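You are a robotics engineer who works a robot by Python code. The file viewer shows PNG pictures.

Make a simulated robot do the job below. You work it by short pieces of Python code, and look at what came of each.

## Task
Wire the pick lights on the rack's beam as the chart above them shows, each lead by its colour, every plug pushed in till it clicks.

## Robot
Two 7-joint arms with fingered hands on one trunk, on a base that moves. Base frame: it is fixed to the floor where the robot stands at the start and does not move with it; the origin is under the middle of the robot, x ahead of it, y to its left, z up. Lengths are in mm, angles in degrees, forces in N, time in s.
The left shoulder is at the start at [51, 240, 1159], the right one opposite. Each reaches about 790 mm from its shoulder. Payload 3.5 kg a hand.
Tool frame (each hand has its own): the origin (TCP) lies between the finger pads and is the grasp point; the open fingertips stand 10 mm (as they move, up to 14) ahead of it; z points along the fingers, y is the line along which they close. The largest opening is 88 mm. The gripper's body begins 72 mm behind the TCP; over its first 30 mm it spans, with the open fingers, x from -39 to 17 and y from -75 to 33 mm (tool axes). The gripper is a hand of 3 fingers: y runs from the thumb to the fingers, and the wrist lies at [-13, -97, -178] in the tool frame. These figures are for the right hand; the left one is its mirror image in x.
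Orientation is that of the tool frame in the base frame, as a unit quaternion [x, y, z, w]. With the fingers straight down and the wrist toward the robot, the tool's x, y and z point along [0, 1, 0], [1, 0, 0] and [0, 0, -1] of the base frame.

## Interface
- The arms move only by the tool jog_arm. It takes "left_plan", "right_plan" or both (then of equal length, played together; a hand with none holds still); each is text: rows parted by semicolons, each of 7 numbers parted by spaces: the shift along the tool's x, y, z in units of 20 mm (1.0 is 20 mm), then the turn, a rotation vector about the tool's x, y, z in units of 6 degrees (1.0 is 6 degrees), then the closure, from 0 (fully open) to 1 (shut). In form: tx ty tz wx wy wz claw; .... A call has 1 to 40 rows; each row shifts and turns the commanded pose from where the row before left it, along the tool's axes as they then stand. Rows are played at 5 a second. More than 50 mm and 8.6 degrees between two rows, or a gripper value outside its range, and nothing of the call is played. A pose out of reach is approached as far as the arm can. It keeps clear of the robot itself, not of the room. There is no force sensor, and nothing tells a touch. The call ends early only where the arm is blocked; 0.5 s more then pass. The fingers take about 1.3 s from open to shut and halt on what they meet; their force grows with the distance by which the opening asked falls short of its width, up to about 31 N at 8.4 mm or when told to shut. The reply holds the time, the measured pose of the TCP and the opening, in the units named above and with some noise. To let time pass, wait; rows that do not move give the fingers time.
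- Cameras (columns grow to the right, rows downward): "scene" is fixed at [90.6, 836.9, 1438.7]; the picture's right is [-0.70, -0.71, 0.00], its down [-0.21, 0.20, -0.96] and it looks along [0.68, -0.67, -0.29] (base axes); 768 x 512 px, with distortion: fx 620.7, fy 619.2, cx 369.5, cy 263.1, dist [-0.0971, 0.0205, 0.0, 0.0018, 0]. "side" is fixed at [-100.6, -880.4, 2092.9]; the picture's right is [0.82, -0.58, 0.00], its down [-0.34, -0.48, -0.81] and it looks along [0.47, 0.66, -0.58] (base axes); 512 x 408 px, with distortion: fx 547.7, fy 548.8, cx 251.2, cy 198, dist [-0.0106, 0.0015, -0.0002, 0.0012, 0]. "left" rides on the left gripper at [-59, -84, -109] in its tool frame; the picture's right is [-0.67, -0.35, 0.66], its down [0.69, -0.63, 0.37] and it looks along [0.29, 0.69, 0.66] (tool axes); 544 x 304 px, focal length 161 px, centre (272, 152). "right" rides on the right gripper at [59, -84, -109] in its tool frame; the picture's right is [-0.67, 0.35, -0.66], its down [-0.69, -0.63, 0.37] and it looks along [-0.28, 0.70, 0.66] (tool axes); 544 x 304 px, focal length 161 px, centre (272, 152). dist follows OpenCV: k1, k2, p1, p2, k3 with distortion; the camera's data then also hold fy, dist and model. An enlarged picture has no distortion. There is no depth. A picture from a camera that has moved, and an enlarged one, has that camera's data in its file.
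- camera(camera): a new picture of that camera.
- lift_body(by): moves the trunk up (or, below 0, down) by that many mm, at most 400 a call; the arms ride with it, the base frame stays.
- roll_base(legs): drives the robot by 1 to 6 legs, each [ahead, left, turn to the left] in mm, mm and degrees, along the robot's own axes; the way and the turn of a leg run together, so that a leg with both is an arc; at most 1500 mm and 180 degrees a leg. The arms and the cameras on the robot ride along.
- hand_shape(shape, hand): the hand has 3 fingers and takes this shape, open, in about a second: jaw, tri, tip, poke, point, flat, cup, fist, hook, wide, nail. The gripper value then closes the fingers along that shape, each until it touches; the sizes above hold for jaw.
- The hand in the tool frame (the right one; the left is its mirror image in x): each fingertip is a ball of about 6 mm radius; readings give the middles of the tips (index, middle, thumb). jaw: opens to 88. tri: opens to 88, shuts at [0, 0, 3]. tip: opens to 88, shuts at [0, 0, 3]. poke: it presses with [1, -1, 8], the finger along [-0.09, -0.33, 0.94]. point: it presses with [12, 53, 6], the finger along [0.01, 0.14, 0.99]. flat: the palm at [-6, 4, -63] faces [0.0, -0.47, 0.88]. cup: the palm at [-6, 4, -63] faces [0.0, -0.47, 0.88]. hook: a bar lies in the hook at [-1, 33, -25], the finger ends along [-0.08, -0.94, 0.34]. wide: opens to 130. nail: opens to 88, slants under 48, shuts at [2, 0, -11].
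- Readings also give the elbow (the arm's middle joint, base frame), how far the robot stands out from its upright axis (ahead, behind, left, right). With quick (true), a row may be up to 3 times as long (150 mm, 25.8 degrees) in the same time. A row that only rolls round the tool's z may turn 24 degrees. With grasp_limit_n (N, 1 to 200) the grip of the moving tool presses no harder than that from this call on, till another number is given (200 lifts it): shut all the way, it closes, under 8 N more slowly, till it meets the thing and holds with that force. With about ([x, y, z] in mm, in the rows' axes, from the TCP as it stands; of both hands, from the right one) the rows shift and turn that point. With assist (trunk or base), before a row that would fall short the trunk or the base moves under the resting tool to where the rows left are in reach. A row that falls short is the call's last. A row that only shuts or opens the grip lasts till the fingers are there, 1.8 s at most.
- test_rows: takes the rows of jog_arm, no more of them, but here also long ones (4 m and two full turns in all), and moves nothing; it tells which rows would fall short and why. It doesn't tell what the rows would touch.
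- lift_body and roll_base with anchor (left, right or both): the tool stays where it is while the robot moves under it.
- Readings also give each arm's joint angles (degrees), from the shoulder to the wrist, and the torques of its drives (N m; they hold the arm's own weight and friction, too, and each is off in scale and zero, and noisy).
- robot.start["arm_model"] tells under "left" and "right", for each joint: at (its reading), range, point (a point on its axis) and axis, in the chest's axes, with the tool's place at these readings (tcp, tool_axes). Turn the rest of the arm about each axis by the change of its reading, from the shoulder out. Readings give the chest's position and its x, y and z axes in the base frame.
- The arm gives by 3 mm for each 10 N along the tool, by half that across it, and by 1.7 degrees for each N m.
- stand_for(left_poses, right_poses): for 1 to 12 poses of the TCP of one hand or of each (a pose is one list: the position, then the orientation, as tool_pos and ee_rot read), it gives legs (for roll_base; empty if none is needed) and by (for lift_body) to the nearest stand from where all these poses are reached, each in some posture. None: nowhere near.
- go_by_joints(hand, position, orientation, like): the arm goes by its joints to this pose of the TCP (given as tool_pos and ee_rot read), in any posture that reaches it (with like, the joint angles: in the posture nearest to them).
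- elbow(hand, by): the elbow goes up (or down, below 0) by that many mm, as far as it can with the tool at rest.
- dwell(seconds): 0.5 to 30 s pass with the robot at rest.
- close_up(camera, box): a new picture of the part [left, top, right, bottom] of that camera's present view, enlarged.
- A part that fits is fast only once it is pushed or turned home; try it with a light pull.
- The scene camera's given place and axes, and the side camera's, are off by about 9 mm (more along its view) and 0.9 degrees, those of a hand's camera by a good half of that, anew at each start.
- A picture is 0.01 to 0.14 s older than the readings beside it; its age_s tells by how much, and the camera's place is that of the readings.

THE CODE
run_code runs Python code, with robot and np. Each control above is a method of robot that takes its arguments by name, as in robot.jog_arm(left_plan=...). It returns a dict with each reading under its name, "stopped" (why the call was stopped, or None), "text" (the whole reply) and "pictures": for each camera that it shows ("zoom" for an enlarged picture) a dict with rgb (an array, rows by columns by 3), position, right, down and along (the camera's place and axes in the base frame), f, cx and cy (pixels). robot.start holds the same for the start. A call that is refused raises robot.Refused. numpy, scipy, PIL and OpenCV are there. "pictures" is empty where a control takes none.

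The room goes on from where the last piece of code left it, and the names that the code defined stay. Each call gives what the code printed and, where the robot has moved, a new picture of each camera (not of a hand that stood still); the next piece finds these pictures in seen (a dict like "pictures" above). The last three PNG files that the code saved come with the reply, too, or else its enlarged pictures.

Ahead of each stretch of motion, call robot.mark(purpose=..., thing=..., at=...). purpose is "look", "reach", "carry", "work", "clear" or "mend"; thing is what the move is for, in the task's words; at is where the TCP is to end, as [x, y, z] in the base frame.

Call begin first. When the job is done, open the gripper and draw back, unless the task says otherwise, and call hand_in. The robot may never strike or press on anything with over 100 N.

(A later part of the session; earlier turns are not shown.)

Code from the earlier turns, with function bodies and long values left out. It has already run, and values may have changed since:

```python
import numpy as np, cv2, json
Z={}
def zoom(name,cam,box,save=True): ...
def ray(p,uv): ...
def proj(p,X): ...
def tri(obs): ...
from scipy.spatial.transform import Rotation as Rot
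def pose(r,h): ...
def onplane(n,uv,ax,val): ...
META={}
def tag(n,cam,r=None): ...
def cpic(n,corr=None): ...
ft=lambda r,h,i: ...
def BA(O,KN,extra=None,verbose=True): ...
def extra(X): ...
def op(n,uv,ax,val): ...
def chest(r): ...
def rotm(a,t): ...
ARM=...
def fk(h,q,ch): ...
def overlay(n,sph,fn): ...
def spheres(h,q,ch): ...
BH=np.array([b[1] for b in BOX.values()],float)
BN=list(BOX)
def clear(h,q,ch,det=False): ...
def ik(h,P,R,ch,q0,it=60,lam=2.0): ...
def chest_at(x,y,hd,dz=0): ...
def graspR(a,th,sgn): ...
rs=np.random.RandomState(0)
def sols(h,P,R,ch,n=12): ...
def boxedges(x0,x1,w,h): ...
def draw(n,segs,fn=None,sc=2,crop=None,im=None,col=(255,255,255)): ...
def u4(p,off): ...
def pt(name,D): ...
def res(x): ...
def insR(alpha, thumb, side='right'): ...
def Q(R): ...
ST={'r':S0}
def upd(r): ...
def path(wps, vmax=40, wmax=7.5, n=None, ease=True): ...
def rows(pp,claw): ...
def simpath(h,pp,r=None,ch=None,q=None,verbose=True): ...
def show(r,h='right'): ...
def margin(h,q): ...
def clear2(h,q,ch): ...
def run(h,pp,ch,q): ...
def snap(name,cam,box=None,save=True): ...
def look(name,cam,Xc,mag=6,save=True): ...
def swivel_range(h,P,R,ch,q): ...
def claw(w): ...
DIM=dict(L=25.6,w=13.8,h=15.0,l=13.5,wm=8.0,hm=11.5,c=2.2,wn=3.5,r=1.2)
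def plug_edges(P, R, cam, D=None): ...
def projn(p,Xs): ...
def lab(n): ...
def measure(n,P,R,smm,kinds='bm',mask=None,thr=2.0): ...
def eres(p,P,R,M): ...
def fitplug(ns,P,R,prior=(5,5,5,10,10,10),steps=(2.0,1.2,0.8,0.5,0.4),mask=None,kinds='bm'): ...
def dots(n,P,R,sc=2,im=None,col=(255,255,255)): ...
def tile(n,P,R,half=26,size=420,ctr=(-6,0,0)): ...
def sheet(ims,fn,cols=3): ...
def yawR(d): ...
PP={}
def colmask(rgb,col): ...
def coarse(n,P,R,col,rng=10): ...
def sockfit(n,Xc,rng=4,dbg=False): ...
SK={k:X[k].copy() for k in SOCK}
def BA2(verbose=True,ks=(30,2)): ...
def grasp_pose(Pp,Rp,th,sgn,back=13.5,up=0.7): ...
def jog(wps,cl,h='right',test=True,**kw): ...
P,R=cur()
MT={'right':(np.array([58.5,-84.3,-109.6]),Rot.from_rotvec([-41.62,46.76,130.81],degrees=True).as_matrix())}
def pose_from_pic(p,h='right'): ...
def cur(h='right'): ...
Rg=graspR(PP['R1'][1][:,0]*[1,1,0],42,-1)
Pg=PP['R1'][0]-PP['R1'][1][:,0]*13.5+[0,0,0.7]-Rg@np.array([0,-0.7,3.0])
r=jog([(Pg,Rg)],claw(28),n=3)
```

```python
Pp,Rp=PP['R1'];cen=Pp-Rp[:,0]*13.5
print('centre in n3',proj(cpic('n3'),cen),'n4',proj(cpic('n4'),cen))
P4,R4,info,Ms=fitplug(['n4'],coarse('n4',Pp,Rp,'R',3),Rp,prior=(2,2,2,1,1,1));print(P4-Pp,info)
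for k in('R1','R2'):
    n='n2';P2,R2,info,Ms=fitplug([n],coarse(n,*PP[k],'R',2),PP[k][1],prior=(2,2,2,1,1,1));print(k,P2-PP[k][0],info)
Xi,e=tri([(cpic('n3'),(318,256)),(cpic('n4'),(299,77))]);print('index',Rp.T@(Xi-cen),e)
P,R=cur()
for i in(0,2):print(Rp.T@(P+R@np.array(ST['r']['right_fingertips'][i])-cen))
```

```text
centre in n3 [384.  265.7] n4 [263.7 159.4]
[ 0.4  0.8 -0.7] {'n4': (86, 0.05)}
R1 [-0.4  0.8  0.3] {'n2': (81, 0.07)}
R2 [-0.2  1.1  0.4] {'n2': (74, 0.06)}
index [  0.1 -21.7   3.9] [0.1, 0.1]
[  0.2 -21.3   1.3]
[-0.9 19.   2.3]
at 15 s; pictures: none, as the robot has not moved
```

```python
def nudge(d,cl,w=(0,0,0),n=1,h='right',extra='',**kw):
    P,R=cur(h);P2=P+np.array(d,float);R2=Rot.from_rotvec(w,degrees=True).as_matrix()@R
    pp=path([(P,R),(P2,R2)],n=n,ease=False)
    r=robot.jog_arm(**{h+'_plan':rows(pp,cl)+extra},**kw);show(r,h);return r
r=nudge(Rp@np.array([0,1.2,-2.6]),claw(22),extra='; 0 0 0 0 0 0 1; 0 0 0 0 0 0 1');print(r['right_fingertips'])
look('n5','scene',Pg,6)
look('n6','right',Pg,4)
```

```text
t 16.5 stopped None | right [813.  102.8 763.3] open 7.3 q [44.2, 31.5, -9.5, 72.9, 117.4, -101.7, 13.8] elbow [552.1, -94.6, 866.9] clear (32, 19, 'shelf')
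[[1.9, 10.3, 3.3], [-7.0, -2.8, -45.3], [0.1, -8.8, 2.3]]
at 17 s; pictures: scene, right, side, n5.png, n6.png
```

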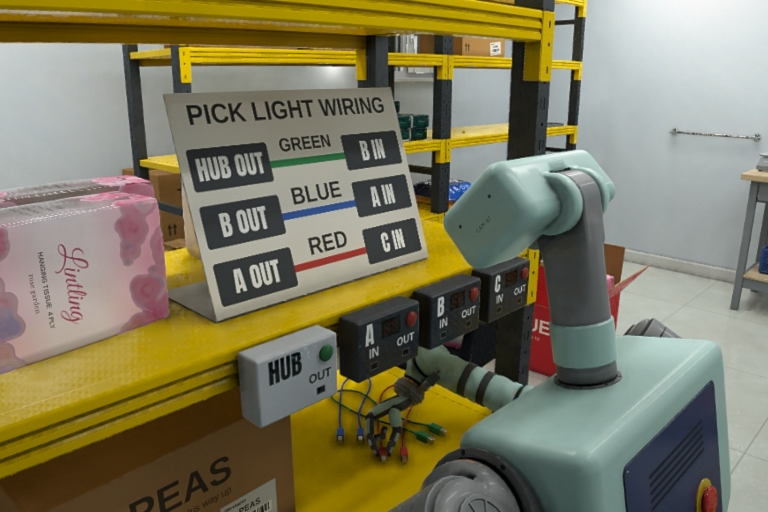

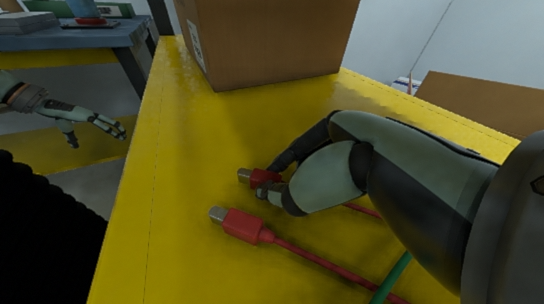

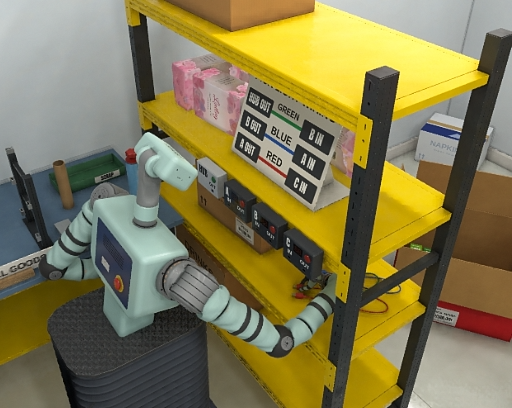

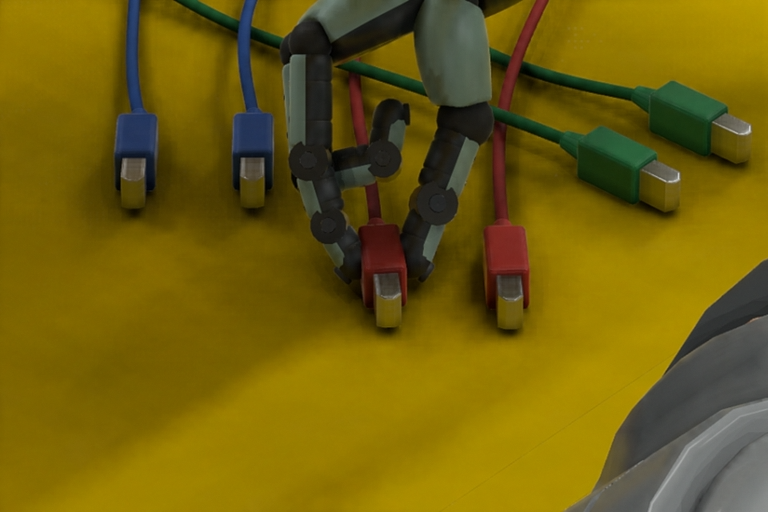

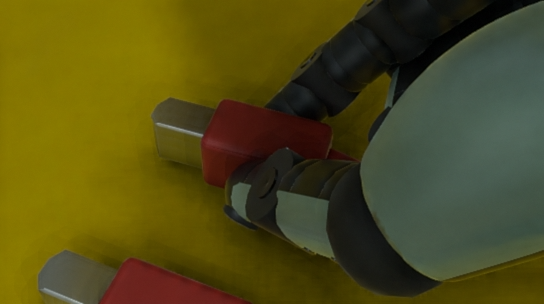

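```python
robot.mark(purpose='carry',thing='red lead, first plug to A OUT',at=[680,235,785])
P,R=cur()
r=jog([(P+[-15,15,12],Rg),(np.array([680,235,785.]),Rg)],1,vmax=25);print(r['right_fingertips'])
look('o1','scene',[860,60,760],3.5)
look('o2','right',cur()[0],4)
```

```text
right 10 rows; end q [30.0, 25.0, -20.0, 112.0, 98.0, -92.0, 38.0] elbow [480.7 -77.6 811.9] worst (29, 19, 'shelf', 0)
t 19.0 stopped None | right [681.  237.7 786.6] open 7.2 q [29.7, 25.3, -20.3, 112.2, 97.4, -91.3, 39.4] elbow [479.1, -76.0, 815.5] clear (55, 19, 'shelf')
   err mm [1.1 1.7 0.3] deg [ 0.2  0.2 -0.4]
[[1.9, 10.3, 3.3], [-6.6, -1.1, -50.0], [0.1, -8.8, 2.3]]
at 19 s; pictures: scene, right, side, o1.png, o2.png
```

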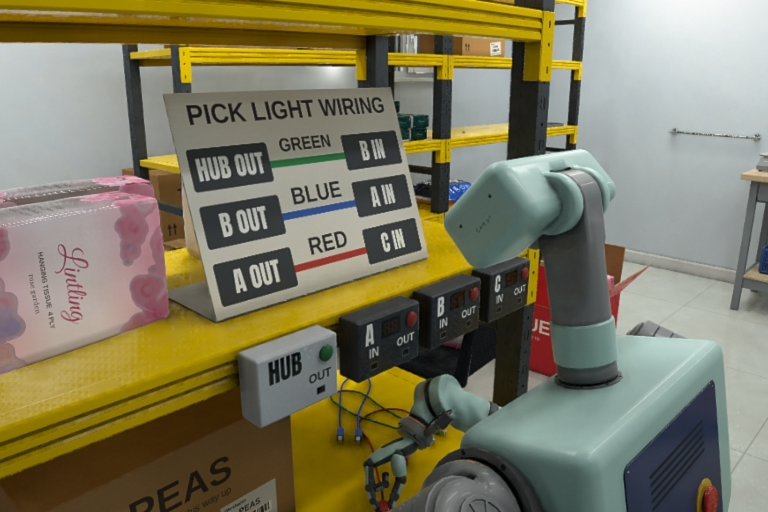

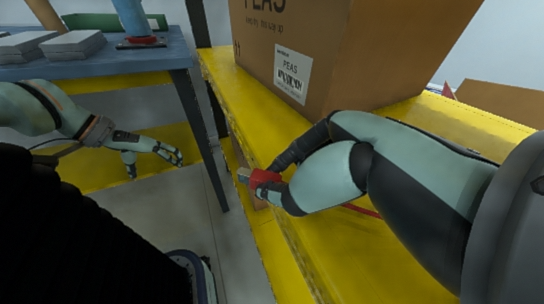

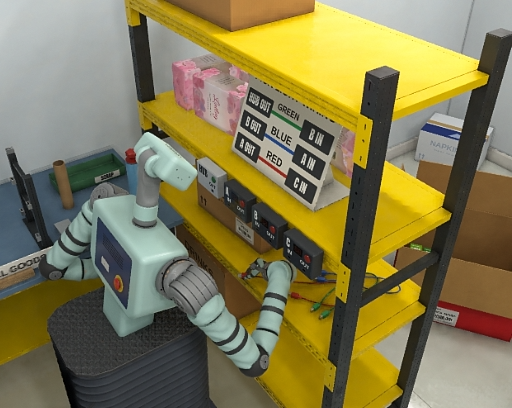

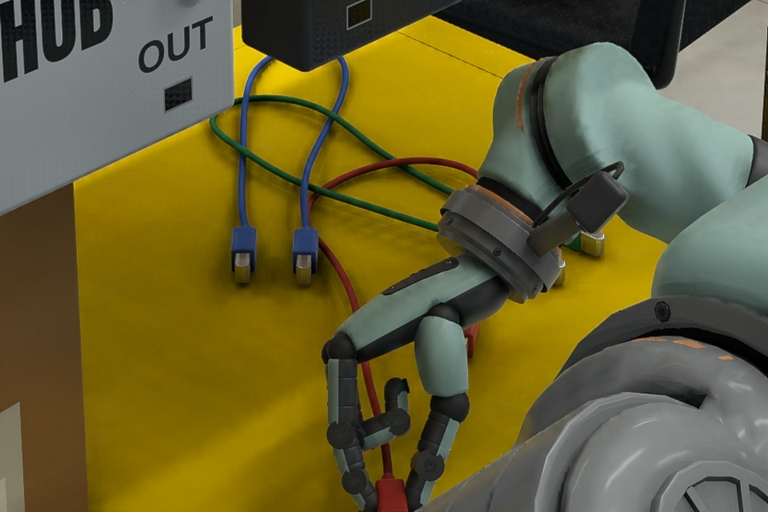

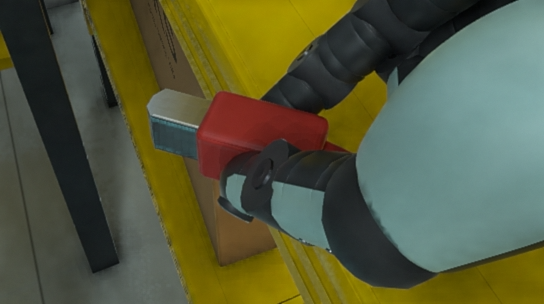

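```python
P,R=cur();Pp,Rp=PP['R1']
P5,R5=pose_from_pic(Z['n6'])
Pf,Rf,info,_=fitplug(['n5','n6'],Pp,Rp,prior=(3,3,3,8,8,8));print(info,Pf-Pp,Rot.from_matrix(Rp.T@Rf).as_rotvec(degrees=True))
IH=(R5.T@(Pf-P5),R5.T@Rf)
Pf2,Rf2,info,_=fitplug(['o2'],P+R@IH[0],R@IH[1],prior=(1,1,1,8,8,8));print(info)
IH2=(R.T@(Pf2-P),R.T@Rf2);print(IH[0],IH2[0],np.round(IH[1],2).tolist(),np.round(IH2[1],2).tolist())
sheet([tile('n5',Pf,Rf),tile('n6',Pf,Rf),tile('o2',Pf2,Rf2)],'o1.png')
IH=IH2
def tool_for(sock,gap,IH,ysign,yaw=0):
    # gap: distance of the nose from the panel; plug y (narrow) along ysign*z
    x=np.array([np.cos(np.radians(yaw+0.24)),np.sin(np.radians(yaw+0.24)),0]);y=np.array([0,0,ysign*1.]);Rp=np.stack([x,y,np.cross(x,y)],1)
    Pp=SK[sock]-x*(gap+DIM['l']);R=Rp@IH[1].T;return Pp-R@IH[0],R
Pi,Ri=tool_for('Aout',25,IH,1);print(Pi,np.round(Ri,2))
r=ST['r'];q0=np.array(r['right_joint angles']);c0=chest(r)
for dx,dy in [(-130,0),(-160,0),(-190,0),(-160,-60),(-160,-120),(-200,-60)]:
    ch=(c0[0]+[dx,dy,0],c0[1]);Ps=P+[dx,dy,0]
    pp=path([(Ps,R),(Pi+[-25,0,-40],Ri),(Pi,Ri),tool_for('Aout',-13,IH,1)])
    w,m,q=run('right',pp,ch,q0);print(dx,dy,round(w),round(m),np.round(q),fk('right',q,ch)[2][3],clear('right',q,ch,True))
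```

```text
{'n5': (89, 0.15), 'n6': (85, 0.07)} [ 0.9 -1.2  1.5] [2.  1.3 3.1]
{'o2': (86, 0.06)}
[10.7 -0.3 10.6] [10.3  0.9 12.3] [[0.73, -0.01, 0.68], [-0.05, -1.0, 0.04], [0.68, -0.06, -0.73]] [[0.75, -0.01, 0.66], [-0.06, -1.0, 0.06], [0.66, -0.09, -0.75]]
[ 596.1  221.1 1068.2] [[ 0.8 -0.1  0.7]
 [-0.7 -0.1  0.8]
 [-0.  -1.  -0.1]]
-130 0 -999 0 [  23.    7.   -6.  142.   83. -121.  170.] [311.7   3.3 780.5] (73, 15, 'lights')
-160 0 -999 0 [  26.   10.   -6.  140.   82. -117.  170.] [295.8  -9.8 786. ] (93, 15, 'lights')
-190 0 -999 0 [  28.   14.   -7.  137.   81. -112.  170.] [281.  -25.2 793.8] (104, 15, 'lights')
-160 -60 -999 0 [  25.  -11.  -11.  137.   70. -128.  170.] [277.5  40.1 787.4] (89, 15, 'lights')
-160 -120 -999 0 [  26.  -21.  -18.  132.   53. -130.  170.] [273.   34.1 805.6] (85, 15, 'lights')
-200 -60 -999 0 [  29.   -6.  -10.  133.   70. -122.  170.] [263.4  16.  790.1] (105, 15, 'lights')
at 19 s; pictures: o1.png
```

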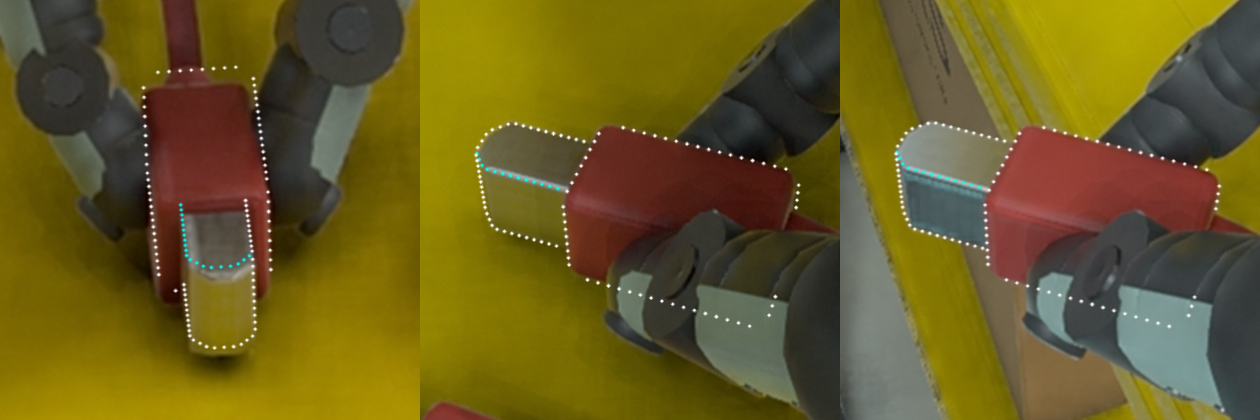

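```python
def allsols(h,P,R,ch,n=60):
    out=[];rng=ARM[h]['rng']
    for i in range(n):
        q0=rs.uniform(rng[:,0]*0.9,rng[:,1]*0.9);q0[0]=rs.uniform(0,90);q0[1]=rs.uniform(0,90);q0[2]=rs.uniform(-60,60);q0[3]=rs.uniform(60,130)
        q,ok=ik(h,P,R,ch,q0)
        if ok: out.append(q)
    out.sort(key=lambda q:(q[5]>0,fk(h,q,ch)[2][3][2]));res=[]
    for q in out:
        if not any(np.abs(q-p).max()<14 for p in res):res.append(q)
    return res
for dx,dy in [(-170,0),(-170,-100)]:
    ch=(c0[0]+[dx,dy,0],c0[1]);print(dx,dy,'thumb up')
    for q in allsols('right',Pi,Ri,ch): print('  ',np.round(q).astype(int).tolist(),fk('right',q,ch)[2][3],round(clear2('right',q,ch)))
    print('thumb down')
    for q in allsols('right',*tool_for('Aout',25,IH,-1),ch,40): print('  ',np.round(q).astype(int).tolist(),fk('right',q,ch)[2][3],round(clear2('right',q,ch)))
```

```text
-170 0 thumb up
   [64, 16, -4, 130, 122, -160, -93] [454.8   3.1 911.5] 54
   [65, 26, -10, 130, 111, -139, -104] [458.8 -42.3 932.6] 54
   [69, 42, -19, 131, 104, -115, -111] [ 456.8 -105.4  982.5] 54
   [78, 59, -35, 131, 100, -89, -116] [ 441.7 -157.  1061. ] 54
   [96, 71, -57, 132, 96, -67, -119] [ 418.2 -176.8 1142.1] 54
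   [-64, 142, 97, 123, 97, -50, -128] [ 371.5 -165.1 1196.2] 54
   [126, 76, -93, 132, 91, -45, -120] [ 387.  -166.6 1230. ] 54
   [146, 73, -118, 132, 87, -30, -120] [ 364.9 -141.8 1284.2] 54
   [166, 60, -144, 131, 65, -7, -102] [ 332.6  -80.8 1349.4] 54
   [64, 16, -4, 130, 158, 162, -57] [454.5   5.8 910.6] 54
   [66, 35, -14, 130, -162, 126, -17] [459.2 -76.6 956.1] 54
   [70, 44, -21, 131, -149, 111, -4] [ 455.6 -113.7  991.8] 54
   [75, 54, -29, 131, -138, 97, 6] [ 447.9 -143.8 1034.5] 54
   [83, 63, -41, 131, -129, 82, 16] [ 435.2 -166.1 1085.9] 54
   [111, 75, -76, 132, -116, 55, 31] [ 401.8 -175.3 1190.5] 54
   [160, 66, -135, 132, -108, 16, 56] [ 344.6 -107.  1327.4] 54
thumb down
   [37, -17, -34, 96, -104, -87, 86] [307.1 151.6 819.4] 85
   [49, -4, -45, 96, -79, -107, 86] [368.4 103.8 834.6] 85
   [55, 2, -52, 96, -64, -120, 89] [401.3  83.2 854.9] 85
   [64, 8, -60, 97, -43, -140, 100] [437.8  65.5 889.6] 85
   [72, 12, -67, 97, -17, -162, 118] [461.5  58.1 921.6] 85
   [35, -21, -32, 95, 22, 83, -140] [291.3 165.8 820.4] 85
   [47, -7, -43, 96, 32, 103, -159] [357.  111.8 829.6] 85
   [65, 9, -61, 97, 29, 142, 170] [441.6  64.1 894.1] 85
-170 -100 thumb up
   [68, -2, -13, 122, 102, -162, -95] [445.7   4.5 911.9] 54
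   [71, 10, -20, 122, 97, -142, -100] [470.2 -48.1 935.5] 54
   [78, 27, -31, 122, 94, -118, -103] [ 491.2 -113.6  991.2] 54
   [86, 37, -41, 123, 92, -102, -103] [ 495.3 -150.8 1045.4] 54
   [120, 55, -82, 124, 86, -58, -103] [ 457.5 -182.3 1217. ] 54
   [152, 50, -119, 124, 75, -26, -94] [ 393.9 -131.2 1326.7] 54
   [71, 9, -19, 122, 162, 145, -35] [466.7 -39.8 930.8] 54
   [80, 30, -34, 122, -162, 114, 2] [ 493.3 -124.4 1004.6] 54
   [89, 40, -45, 123, -147, 97, 18] [ 494.6 -159.8 1063.9] 54
   [100, 49, -59, 123, -136, 80, 31] [ 485.2 -180.3 1128.4] 54
   [127, 56, -90, 124, -122, 51, 51] [ 446.7 -177.  1241.7] 54
   [165, 41, -134, 123, -142, 10, 113] [ 353.   -80.2 1365.4] 54
   [167, 39, -137, 123, -160, 8, 133] [ 345.   -69.  1370.6] 54
thumb down
   [57, -21, -43, 71, -80, -116, 96] [363.9  89.4 876.5] 85
   [68, -12, -55, 72, -52, -136, 104] [408.6  68.3 902.9] 85
   [75, -8, -63, 72, -28, -153, 116] [432.7  60.3 927.8] 85
   [63, -16, -49, 72, 25, 125, -169] [387.2  77.6 887.6] 85
at 19 s; pictures: none, as the robot has not moved
```

```python
def chest_m(bx,by,lift,hd=0):
    z=np.interp(lift,[-239,-80,0,215],[905,1078,1162.4,1380]);x=np.interp(lift,[-239,-80,0,100,215],[100,41,9,-25,-25]);pt=np.interp(lift,[-239,-80,0,100,215],[25,13.2,7.2,0,0])
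    return np.array([bx,by,0])+yawR(hd)@np.array([x,0,z]),yawR(hd)@Rot.from_euler('y',pt,degrees=True).as_matrix()
for bx,by,lift in [(110,268,215),(110,150,215),(110,50,215),(180,150,215),(110,150,120)]:
    ch=chest_m(bx,by,lift);print(bx,by,lift)
    for q in allsols('right',Pi,Ri,ch,50):
        if q[5]<0: print('  ',np.round(q).astype(int).tolist(),fk('right',q,ch)[2][3],round(clear2('right',q,ch)))
ch=(c0[0]+[-170,0,0],c0[1])
for qe in ([69,42,-19,131,104,-115,-111],[49,-4,-45,96,-79,-107,86]):
    print(qe)
    for t in np.linspace(0,1,7):
        p,R_,pts,axs=fk('right',q0+(np.array(qe)-q0)*t,ch);print('  ',p,'nose',R_@IH[1][:,0],'axis7',R_@[0,.6,.8])
```

```text
110 268 215
   [11, -4, -7, 103, 53, -90, 170] [ 206.7   56.1 1091.3] 54
   [11, -21, 8, 103, 47, -99, 157] [ 199.8  135.6 1108.3] 54
   [19, 23, -30, 104, 58, -69, -170] [ 252.1  -68.9 1123.9] 54
   [37, 42, -57, 105, 53, -48, -149] [ 316.9 -135.4 1209.3] 54
   [64, 49, -93, 105, 30, -30, -111] [ 382.5 -133.  1316.8] 54
   [76, 47, -109, 105, 11, -27, -83] [ 406.5 -109.2 1362.3] 54
   [83, 44, -117, 105, 0, -27, -66] [ 417.4  -90.8 1385.2] 54
110 150 215
   [21, 0, -30, 93, 41, -74, -170] [ 254.   -65.3 1107.8] 54
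   [13, -19, -13, 93, 34, -81, 170] [ 209.5   19.3 1111.7] 54
   [33, 16, -48, 94, 44, -64, -151] [ 312.9 -131.8 1144.8] 54
   [52, 27, -72, 95, 42, -50, -126] [ 380.4 -165.2 1225.2] 54
   [63, 30, -86, 95, 37, -43, -111] [ 407.9 -161.4 1272.8] 54
   [89, 23, -119, 95, 13, -33, -59] [ 444.2  -95.2 1386.9] 54
   [102, 13, -135, 94, -4, -35, -23] [ 438.4  -30.7 1432.5] 54
110 50 215
   [26, -16, -29, 77, 27, -68, -170] [ 261.3  -82.6 1131.6] 54
   [37, -2, -47, 78, 35, -63, -151] [ 316.6 -135.1 1149.6] 54
   [53, 8, -68, 79, 40, -54, -129] [ 378.5 -167.  1206.1] 54
   [90, 7, -115, 78, 29, -32, -70] [ 434.3 -112.3 1367.2] 54
   [98, 3, -125, 78, 20, -29, -49] [ 426.9  -81.3 1396.2] 54
180 150 215
   [-2, -21, -22, 107, 30, -84, 170] [ 209.6   27.3 1102.7] 54
   [19, 12, -46, 108, 37, -74, -150] [ 316.2 -124.8 1105.7] 54
   [33, 23, -61, 108, 37, -67, -131] [ 381.3 -167.8 1153. ] 54
   [48, 29, -76, 109, 34, -60, -113] [ 434.1 -180.6 1210.6] 54
   [73, 30, -102, 109, 24, -52, -80] [ 496.1 -150.3 1316.2] 54
   [93, 20, -124, 108, 13, -50, -44] [ 514.6  -76.3 1402.4] 54
110 150 120
   [22, -16, -15, 103, 42, -101, -170] [ 250.5   10.5 1027.5] 54
   [34, 9, -35, 104, 53, -88, -147] [ 319.8 -101.1 1050.4] 54
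   [46, 23, -50, 105, 56, -76, -135] [ 365.7 -152.2 1104.2] 54
   [57, 31, -64, 105, 56, -65, -124] [ 397.7 -173.9 1163.4] 54
   [83, 36, -94, 106, 46, -44, -99] [ 434.4 -160.8 1288.8] 54
   [94, 34, -107, 105, 38, -37, -83] [ 438.3 -136.  1336.8] 54
   [109, 27, -124, 105, 17, -30, -50] [ 431.   -81.8 1396.6] 54
   [114, 22, -130, 105, 6, -29, -33] [ 423.2  -54.1 1415.8] 54
[69, 42, -19, 131, 104, -115, -111]
   [507.6 237.9 788.6] nose [-0.8  0.7  0. ] axis7 [ 0.   0.8 -0.6]
   [531.7 223.8 817.4] nose [-0.8  0.4 -0.5] axis7 [ 0.1  0.8 -0.6]
   [560.  212.4 855. ] nose [-0.6  0.  -0.8] axis7 [ 0.1  0.7 -0.7]
   [586.1 206.5 903.3] nose [-0.1 -0.2 -1. ] axis7 [ 0.2  0.7 -0.7]
   [603.  207.1 959.9] nose [ 0.5 -0.3 -0.8] axis7 [ 0.3  0.6 -0.7]
   [ 606.1  213.  1018.8] nose [ 0.9 -0.3 -0.4] axis7 [ 0.4  0.6 -0.7]
   [ 594.9  221.1 1073.2] nose [1. 0. 0.] axis7 [ 0.5  0.6 -0.7]
[49, -4, -45, 96, -79, -107, 86]
   [507.6 237.9 788.6] nose [-0.8  0.7  0. ] axis7 [ 0.   0.8 -0.6]
   [568.3 230.4 744. ] nose [-0.6  0.7 -0.3] axis7 [ 0.3  0.5 -0.8]
   [629.1 210.5 741.1] nose [-0.3  0.7 -0.7] axis7 [ 0.6  0.2 -0.8]
   [676.3 190.7 783.7] nose [ 0.1  0.6 -0.8] axis7 [ 0.8 -0.1 -0.5]
   [694.5 182.8 865. ] nose [ 0.5  0.3 -0.8] axis7 [ 0.9 -0.4 -0.2]
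   [670.3 193.8 967.4] nose [ 0.9  0.1 -0.5] axis7 [ 0.8 -0.5  0.3]
   [ 598.1  224.5 1065.1] nose [1. 0. 0.] axis7 [ 0.5 -0.6  0.7]
at 19 s; pictures: none, as the robot has not moved
```

```python
def plugR(hd,roll,pitch=0): return Rot.from_euler('ZYX',[hd,-pitch,roll],degrees=True).as_matrix()
def wp(P,hd,roll,pitch=0): return (np.array(P,float),plugR(hd,roll,pitch)@IH[1].T)
Pi,Ri=tool_for('Aout',30,IH,-1);print(Pi,Rot.from_matrix(Ri@IH[1]).as_euler('ZYX',degrees=True))
P,R=cur()
for dx,dy in [(-150,0),(-150,40),(-120,30),(-180,30)]:
    ch=(c0[0]+[dx,dy,0],c0[1]);Ps=P+[dx,dy,0]
    pp=path([(Ps,R),wp([545,255,860],70,-10,5),wp([560,235,970],20,-45,10),(Pi+[-10,0,-8],Ri),(Pi,Ri)])
    w,m,q=run('right',pp,ch,q0);print(dx,dy,len(pp),round(w),round(m),np.round(q),fk('right',q,ch)[2][3],clear('right',q,ch,True))
q=q0;ch=(c0[0]+[-150,0,0],c0[1]);pp=path([(P+[-150,0,0],R),wp([545,255,860],70,-10,5),wp([560,235,970],20,-45,10),(Pi+[-10,0,-8],Ri),(Pi,Ri)])
for P_,R_ in pp:
    q,ok=ik('right',P_,R_,ch,q);print(np.round(q),fk('right',q,ch)[2][5],fk('right',q,ch)[2][3],ok)
```

```text
[ 591.1  225.6 1064.1] [  0.2  -0.  -90. ]
-150 0 28 -999 0 [  1. -21. -52. 123. -72. -77. 106.] [163.1 156.4 800.9] (132, 19, 'lights')
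-150 40 28 -999 0 [ -1.  -6. -26. 142.  10. -77.  70.] [158.  109.4 775.4] (165, 19, 'lights')
-120 30 28 -999 0 [  0.   3. -23. 142.  30. -80.  65.] [193.3  54.3 771.7] (159, 19, 'shelf')
-180 30 28 -999 0 [  8. -21. -43. 121. -74. -78. 107.] [167.2 185.1 797. ] (128, 19, 'lights')
[ 30.  25. -20. 111.  98. -91.  38.] [553.8  76.9 908.5] [330.3 -76.  812.5] True
[ 29.  25. -20. 113.  95. -90.  40.] [546.2  76.9 909.7] [323.8 -74.8 809.3] True
[ 26.  23. -19. 117.  88. -87.  43.] [529.5  77.9 912.4] [309.8 -71.1 802.5] True
[ 23.  21. -18. 121.  79. -85.  48.] [507.3  81.4 916.1] [291.2 -63.4 793.9] True
[ 19.  18. -18. 126.  70. -83.  53.] [485.3  87.4 919.8] [272.5 -51.3 785.7] True
[ 16.  15. -19. 130.  60. -83.  58.] [464.1  96.  923.6] [253.5 -34.6 778.2] True
[ 13.  10. -20. 133.  49. -82.  62.] [444.  107.1 927.5] [234.2 -13.2 772.3] True
[ 10.   6. -22. 136.  38. -82.  65.] [425.3 120.4 931.5] [214.9  11.5 769. ] True
[  7.   1. -25. 138.  27. -81.  68.] [408.5 135.8 935.7] [196.   37.8 768.9] True
[  3.  -4. -29. 139.  14. -79.  70.] [393.7 153.2 940. ] [178.4  63.7 772.1] True
[  0.  -9. -33. 139.   1. -76.  74.] [381.4 172.1 944.6] [162.9  88.3 778. ] True
[ -2. -12. -38. 138. -13. -73.  77.] [370.7 193.3 948.3] [151.9 105.7 784. ] True
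[ -3. -14. -43. 136. -28. -70.  81.] [362.3 215.  951.2] [145.2 119.  789.3] True
[ -4. -16. -46. 133. -42. -69.  87.] [356.9 236.3 953.5] [142.2 131.1 794.1] True
[ -4. -18. -49. 130. -54. -70.  93.] [354.8 257.1 955.3] [143.2 142.3 798.3] True
[ -3. -20. -51. 127. -65. -72.  99.] [355.9 277.3 956.3] [148.1 152.7 801.9] True
[  1. -21. -52. 123. -72. -78. 106.] [360.3 296.6 956.5] [163.7 156.4 800.8] True
[  6. -21. -51. 119. -76. -86. 112.] [368.1 315.1 956.1] [186.9 157.2 798.5] True
[ 12. -21. -51. 114. -78. -94. 117.] [379.  332.4 954.9] [212.1 158.6 798.4] True
[  18.  -21.  -49.  109.  -80. -102.  121.] [392.6 347.8 953.1] [236.9 160.5 800.6] True
[  21.  -21.  -48.  107.  -82. -103.  117.] [401.1 352.7 952. ] [250.5 159.5 801.7] True
[  24.  -19.  -48.  105.  -85. -104.  112.] [409.5 355.5 949.1] [263.9 156.  802.2] True
[  27.  -18.  -47.  104.  -87. -104.  107.] [418.3 356.3 945.5] [277.5 150.6 802.6] True
[  30.  -16.  -47.  103.  -89. -104.  101.] [427.7 355.2 942.2] [291.9 143.6 803.2] True
[  33.  -14.  -46.  102.  -90. -103.   95.] [438.  352.4 940.4] [307.4 135.4 804.7] True
[  36.  -12.  -45.  101.  -92. -101.   88.] [449.7 348.  941. ] [324.5 126.4 807.6] True
[ 38. -10. -45. 101. -92. -99.  83.] [459.5 343.7 943.7] [338.5 119.4 811.1] True
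[ 40. -10. -43. 100. -92. -98.  82.] [469.9 343.5 951.8] [347.3 121.9 816.2] True
at 19 s; pictures: none, as the robot has not moved
```

```python
WR=np.array([-13,-97,-178.])
def wpw(W,hd,roll,pitch=0):
    R=plugR(hd,roll,pitch)@IH[1].T;return np.array(W,float)-R@WR,R
def trace(pp,ch,q,step=2):
    for i,(P_,R_) in enumerate(pp):
        q,ok=ik('right',P_,R_,ch,q)
        if i%step==0 or i==len(pp)-1 or not ok:print(i,P_,np.round(q),'el',fk('right',q,ch)[2][3],clear('right',q,ch,True),ok)
    return q
dx=-180;ch=(c0[0]+[dx,0,0],c0[1])
def carry_path(P,R): return [(P,R),wpw([510,130,950],90,-3,3),wpw([495,215,975],45,-15,5),wpw([478,300,975],14,-50,4),(Pi,Ri)]
pp=path(carry_path(P+[dx,0,0],R));trace(pp,ch,q0);
```

```text
0 [501.  236.6 785.3] [ 30.  25. -20. 111.  98. -91.  38.] el [300.3 -76.  812.5] (133, 12, 'lights') True
2 [527.3 244.6 795.1] [ 30.  23. -19. 111.  90. -88.  43.] el [302.5 -64.4 809.1] (126, 12, 'lights') True
4 [570.8 253.2 812.8] [ 31.  18. -16. 112.  75. -83.  53.] el [304.3 -41.8 803. ] (113, 19, 'shelf') True
6 [606.9 256.3 830.6] [ 31.  12. -15. 114.  57. -81.  64.] el [303.1 -13.4 796.7] (113, 19, 'shelf') True
8 [634.  256.2 848.3] [ 31.   5. -15. 116.  38. -82.  74.] el [298.1  23.5 791.5] (115, 14, 'lights') True
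10 [658.  243.9 864.9] [ 31.  -1. -16. 116.  18. -82.  82.] el [293.2  56.8 791. ] (104, 15, 'lights') True
12 [676.8 223.7 882. ] [ 32.  -6. -17. 115.  -1. -82.  91.] el [291.2  85.3 794.6] (85, 15, 'lights') True
14 [683.9 206.3 902. ] [ 33. -12. -18. 112. -20. -84. 101.] el [290.9 113.3 801.7] (68, 15, 'lights') True
16 [674.9 191.8 928.3] [ 34. -12. -23. 110. -37. -89. 106.] el [295.1 120.4 805.7] (54, 19, 'lights') True
18 [656.1 178.3 958.9] [ 36. -12. -27. 108. -50. -96. 110.] el [300.3 124.4 809.2] (35, 19, 'lights') True
20 [636.7 171.2 988.7] [  38.  -12.  -30.  104.  -62. -103.  112.] el [310.3 126.8 814.7] (38, 19, 'lights') True
22 [ 621.4  176.3 1014.8] [  41.   -9.  -35.  102.  -68. -107.  107.] el [326.  116.2 818.7] (49, 19, 'lights') True
24 [ 606.5  195.  1039.5] [  45.   -6.  -40.   99.  -73. -109.   98.] el [344.5 106.5 826.2] (62, 19, 'lights') True
26 [ 593.6  219.9 1060.1] [  49.   -4.  -45.   96.  -76. -109.   89.] el [362.4 101.2 836.6] (72, 19, 'lights') True
27 [ 591.1  225.6 1064.1] [  50.   -3.  -46.   95.  -76. -109.   87.] el [366.1 100.5 839.1] (74, 19, 'lights') True
at 19 s; pictures: none, as the robot has not moved
```

```python
robot.mark(purpose='carry',thing='red lead, first plug to A OUT',at=Pi.tolist())
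r=robot.roll_base(legs=[[-180,0,0]]);show(r);print(r['robot x, y, heading'])
look('o1','scene',[830,80,760],3)
look('o2','side',[800,60,760],3.5)
pp=path(carry_path(*cur()));simpath('right',pp)
print(robot.test_rows(right_plan=rows(pp,1))['text'])
```

```text
t 21.3 stopped None | right [500.5 236.6 786.6] open 7.2 q [29.7, 25.3, -20.2, 112.0, 97.6, -91.3, 39.2] elbow [302.1, -77.9, 814.0] clear (132, 12, 'lights')
[94.8, 266.1, -0.3]
right 27 rows; end q [50.0, -4.0, -45.0, 95.0, -77.0, -108.0, 87.0] elbow [363.6 101.6 838.9] worst (35, 19, 'lights', 18)
every row is in reach
right fingertips at the last pose, as now bent (base frame): [[592.0, 225.0, 1074.0], [552.0, 258.0, 1057.0], [592.0, 224.0, 1055.0]]
at 23 s; pictures: scene, right, left, side, o1.png, o2.png
```

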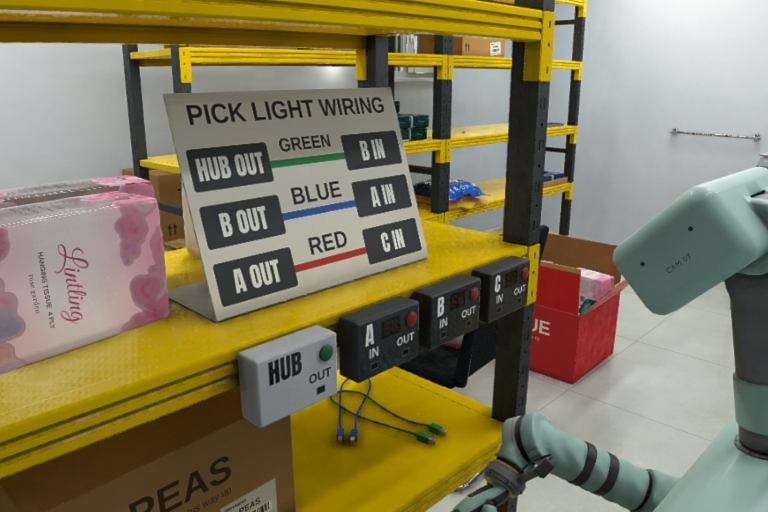

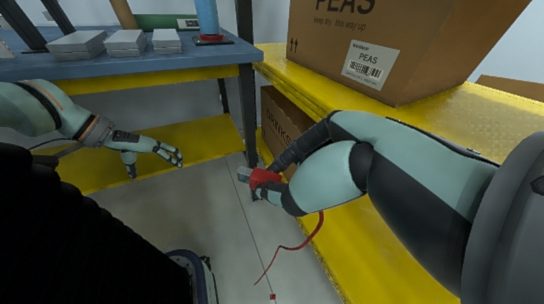

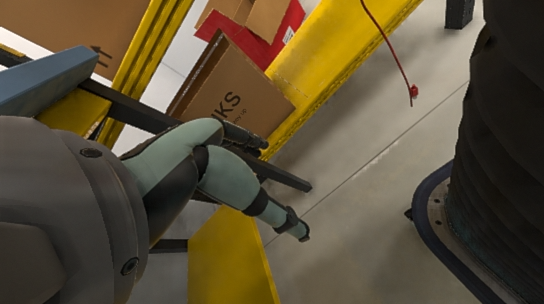

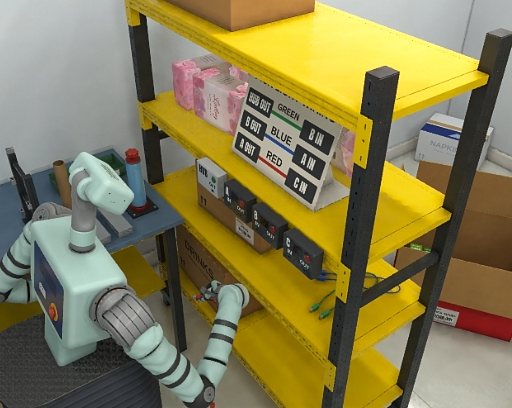

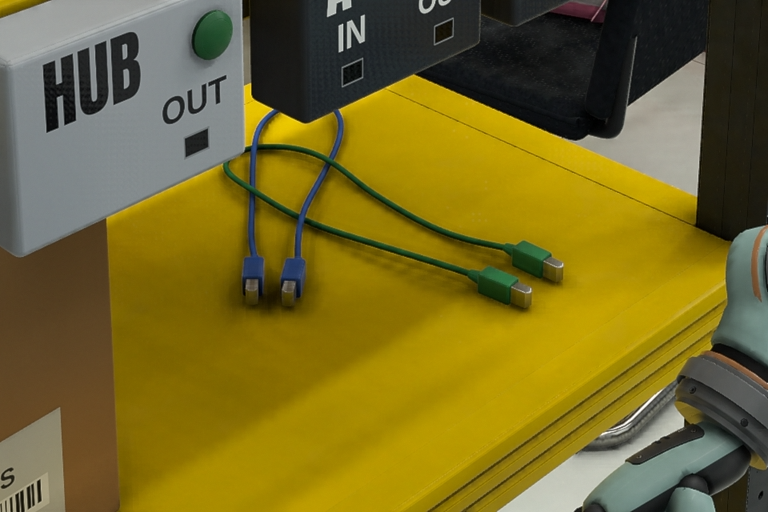

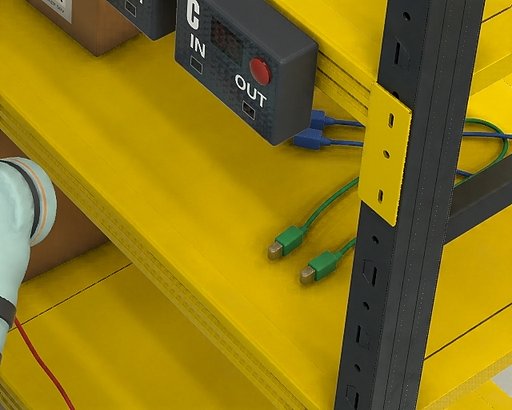

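```python
r=jog(carry_path(*cur())[1:],1,wmax=7);print(r['right_fingertips'])
P,R=cur();Xm=(P+R@IH[0]+SK['Aout'])/2
look('p1','scene',Xm,6);look('p2','side',Xm,6);look('p3','right',Xm,4)
```

```text
right 29 rows; end q [50.0, -4.0, -45.0, 95.0, -77.0, -108.0, 87.0] elbow [363.8 101.6 838.9] worst (34, 19, 'lights', 20)
t 33.2 stopped None | right [ 590.4  225.  1064.8] open 0.1 q [64.1, 7.8, -59.5, 96.9, -44.4, -137.9, 98.6] elbow [428.1, 65.0, 891.1] clear (77, 20, 'lights')
   err mm [-0.3 -1.8 -0. ] deg [-0.  -0.1  0.1]
[[2.9, -4.8, 0.6], [-8.0, -3.6, -39.9], [-6.4, 0.6, 0.5]]
at 35 s; pictures: scene, right, side, p1.png, p2.png, p3.png
```

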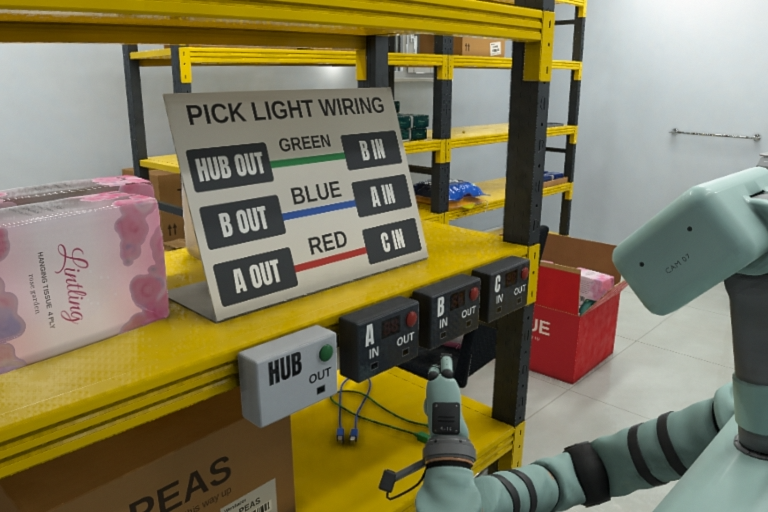

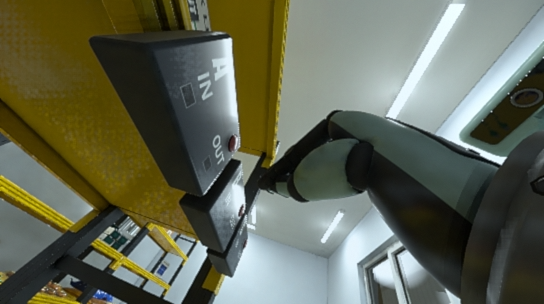

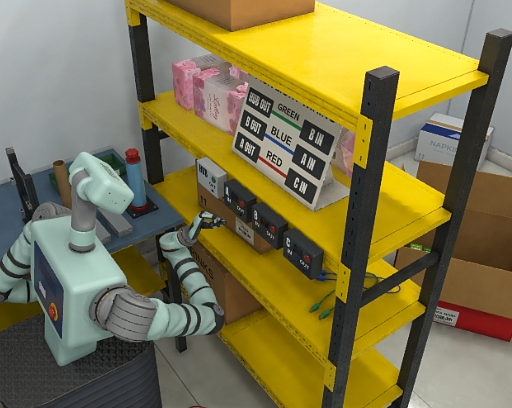

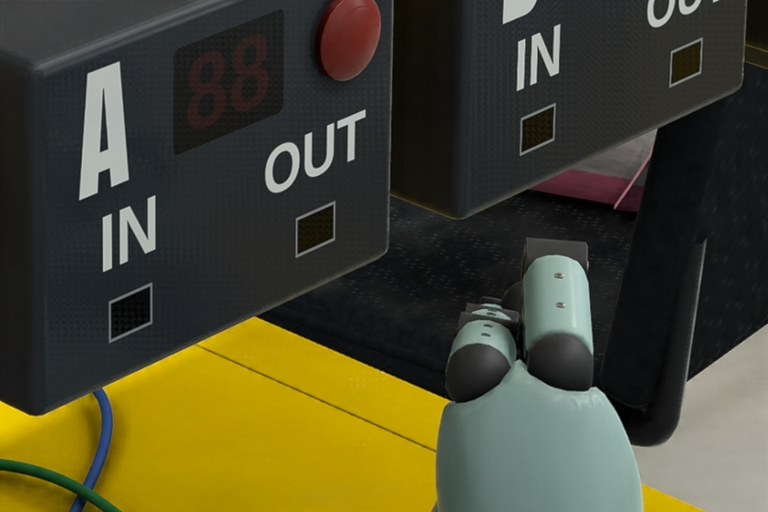

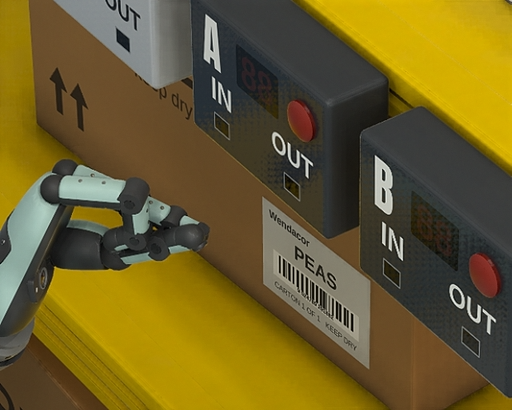

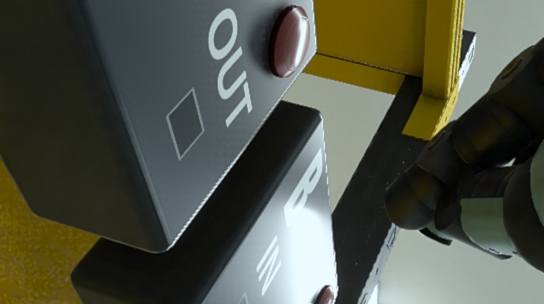

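```python
snap('q1','left');snap('q2','side',[130,330,270,408]);snap('q3','left',[330,0,544,150])
```

```text
at 37 s; pictures: q1.png, q2.png, q3.png
```

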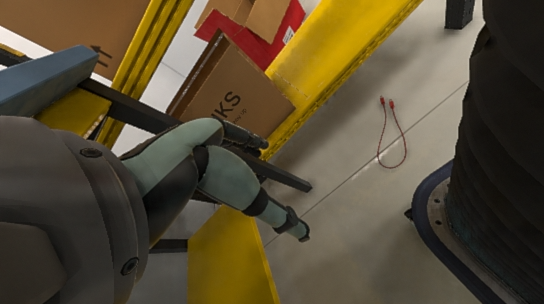

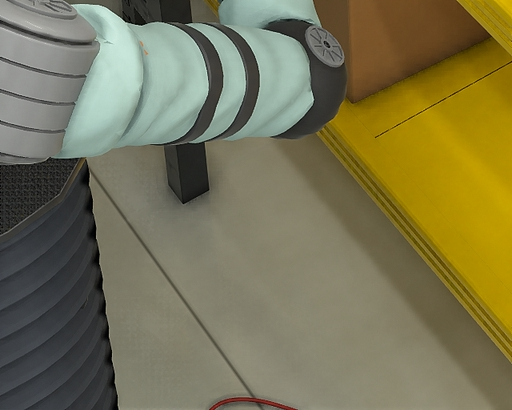

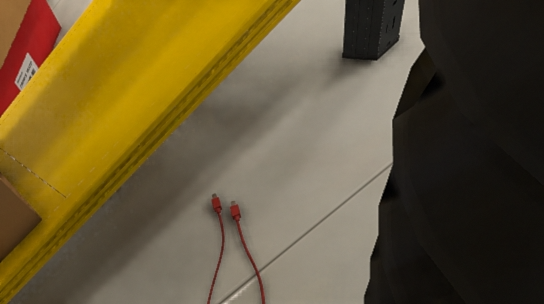

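```python
for uv in [(216,203),(235,211),(215,194),(233,201),(222,225),(241,232)]: print(op('q3',uv,2,7))
for uv in [(380,150),(383,165),(395,167),(405,157),(403,135)]: print(op('q1',uv,2,2))
print(op('q2',(245,399),2,2))
Rd=np.array([[0,1,0],[1,0,0],[0,0,-1.]])
for z in (5,40,80,120,160,200):
    out=[]
    for tilt in (0,-20,-37):
        R=Rot.from_euler('y',-tilt,degrees=True).as_matrix()@Rd
        try: t=robot.stand_for(right_poses=[[560,120,z]+Q(R)])['text'].replace('\n',' ')
        except Exception as e: t=str(e)
        out.append((tilt,np.round(R@[0,.48,.88],2).tolist(),t))
    print(z,out)
```

```text
[698.1 176.1   7. ]
[653.2 174.2   7. ]
[716.8 160.6   7. ]
[673.8 158.4   7. ]
[648.8 209.2   7. ]
[609.2 204.3   7. ]
[536.9 342.9   2. ]
[485.2 379.1   2. ]
[454.2 358.4   2. ]
[460.7 311.4   2. ]
[526.2 252.3   2. ]
[517.3 374.7   2. ]
5 [(0, [0.48, 0.0, -0.88], 'legs: None by: None'), (-20, [0.15, 0.0, -0.99], 'legs: None by: None'), (-37, [-0.15, 0.0, -0.99], 'legs: None by: None')]
40 [(0, [0.48, 0.0, -0.88], 'legs: None by: None'), (-20, [0.15, 0.0, -0.99], 'legs: None by: None'), (-37, [-0.15, 0.0, -0.99], 'legs: None by: None')]
80 [(0, [0.48, 0.0, -0.88], 'legs: None by: None'), (-20, [0.15, 0.0, -0.99], 'legs: None by: None'), (-37, [-0.15, 0.0, -0.99], 'legs: None by: None')]
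120 [(0, [0.48, 0.0, -0.88], 'legs: None by: None'), (-20, [0.15, 0.0, -0.99], 'legs: None by: None'), (-37, [-0.15, 0.0, -0.99], 'legs: None by: None')]
160 [(0, [0.48, 0.0, -0.88], 'legs: None by: None'), (-20, [0.15, 0.0, -0.99], 'legs: None by: None'), (-37, [-0.15, 0.0, -0.99], 'legs: None by: None')]
200 [(0, [0.48, 0.0, -0.88], 'legs: None by: None'), (-20, [0.15, 0.0, -0.99], 'legs: [[225.0, 75.0, 0.0]] by: -100.0'), (-37, [-0.15, 0.0, -0.99], 'legs: [[225.0, 75.0, 0.0], [0.0, 0.0, 15.0]] by: -100.0')]
at 41 s; pictures: scene, side
```

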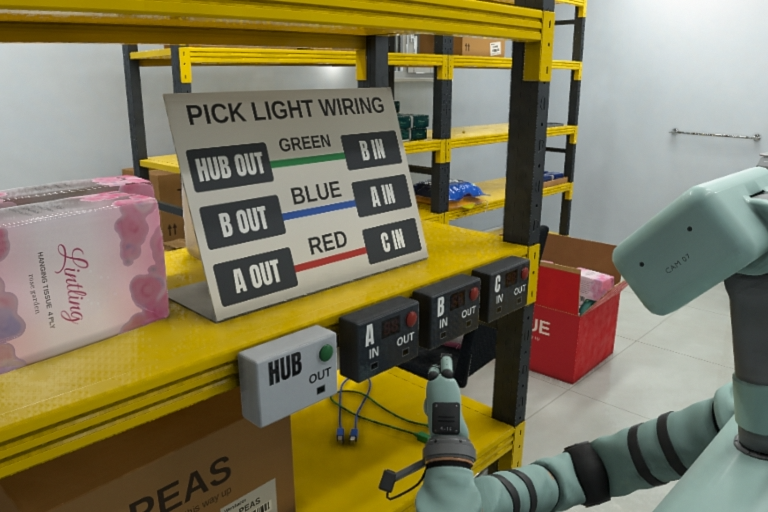

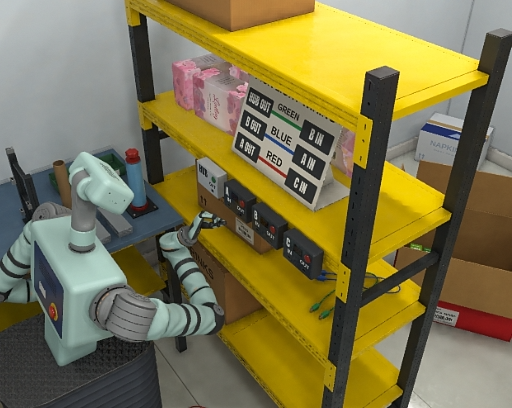

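```python
from scipy.optimize import minimize
ch=chest_m(0,0,-239)
for nm,t in (('tcp',[0,0,3]),('point',[12,53,6]),('flat',[0,90,-15])):
    f=lambda q:(lambda o:(o[0]+o[1]@np.array(t))[2])(fk('right',q,ch))
    s=minimize(f,[20,0,0,20,0,-30,0],bounds=ARM['right']['rng']);o=fk('right',s.x,ch);print(nm,round(s.fun),np.round(s.x),o[0],o[2][1])
snap('q4','side',[0,130,170,266]);snap('q5','side',[40,150,130,222]);snap('q6','side')
```

```text
tcp 93 [ 21.   2.  -1.  11. -13.   4. -16.] [ 144.1 -238.    95.7] [ 141.1 -239.1  888.5]
point 60 [ 26.   7. -90.  11. -66.  -7.  15.] [ 179.6 -249.5   99.2] [ 143.  -238.9  888.4]
flat 50 [ 21.   1.   1.  11.  -7. -21.  13.] [  73.1 -247.7  108.3] [ 141.1 -239.1  888.5]
at 43 s; pictures: q4.png, q5.png, q6.png
```

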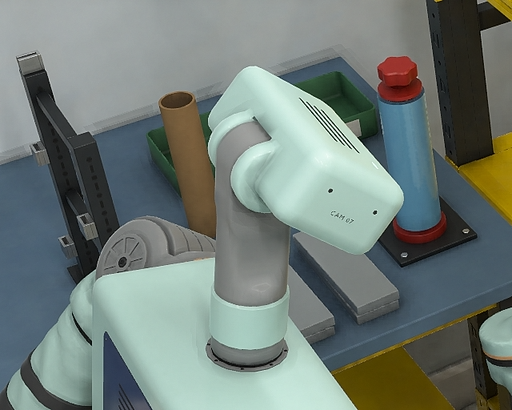

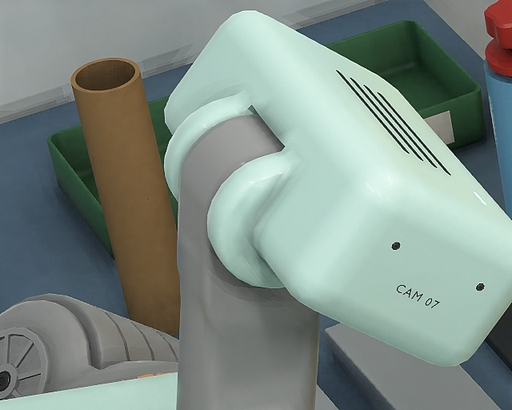

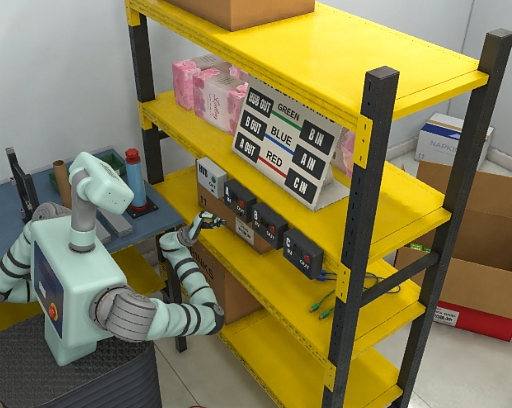

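```python
P,R=cur();bx,by,_=ST['r']['robot x, y, heading']
def longrows(Pt,Rt,h='right',cl=0):
    return rows([cur(h),(np.array(Pt,float),Rt)],cl)
Rlow=Rot.from_euler('y',28.6,degrees=True).as_matrix()@Rd
print(Rlow@np.array([13,97,178.]))
for off,z in [((170,-310),180),((170,-310),140),((170,-310),110),((170,-310),80),((300,-240),140)]:
    t=robot.test_rows(right_plan=longrows([bx+off[0],by+off[1],z],Rlow))['text'];print(off,z,t.split('right fingertips')[0])
```

```text
[  -0.    13.  -202.7]
(170, -310) 180 right hand would fall short: row 1 (row 1: the arm would meet the robot's body; short by 517.0 mm and 69.0 degrees; the last pose is in reach with the trunk moved by -150.0 mm; with assist the robot looks for a place from which the rows are in reach)

(170, -310) 140 right hand would fall short: row 1 (row 1: the arm would meet the robot's body; short by 566.0 mm and 72.0 degrees; the last pose is in reach with the trunk moved by -150.0 mm; with assist the robot looks for a place from which the rows are in reach)

(170, -310) 110 right hand would fall short: row 1 (row 1: the arm would meet the robot's body; short by 606.0 mm and 75.0 degrees; the last pose is in reach with the trunk moved by -150.0 mm; with assist the robot looks for a place from which the rows are in reach)

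(170, -310) 80 right hand would fall short: row 1 (row 1: the arm would meet the robot's body; short by 643.0 mm and 77.0 degrees; no clear posture reaches the last pose from here; with assist the robot looks for a place from which the rows are in reach)

(300, -240) 140 right hand would fall short: row 1 (row 1: the arm is stretched; short by 188.0 mm and 25.0 degrees; the last pose is in reach with the trunk moved by -150.0 mm; with assist the robot looks for a place from which the rows are in reach)
at 46 s; pictures: scene, side
```

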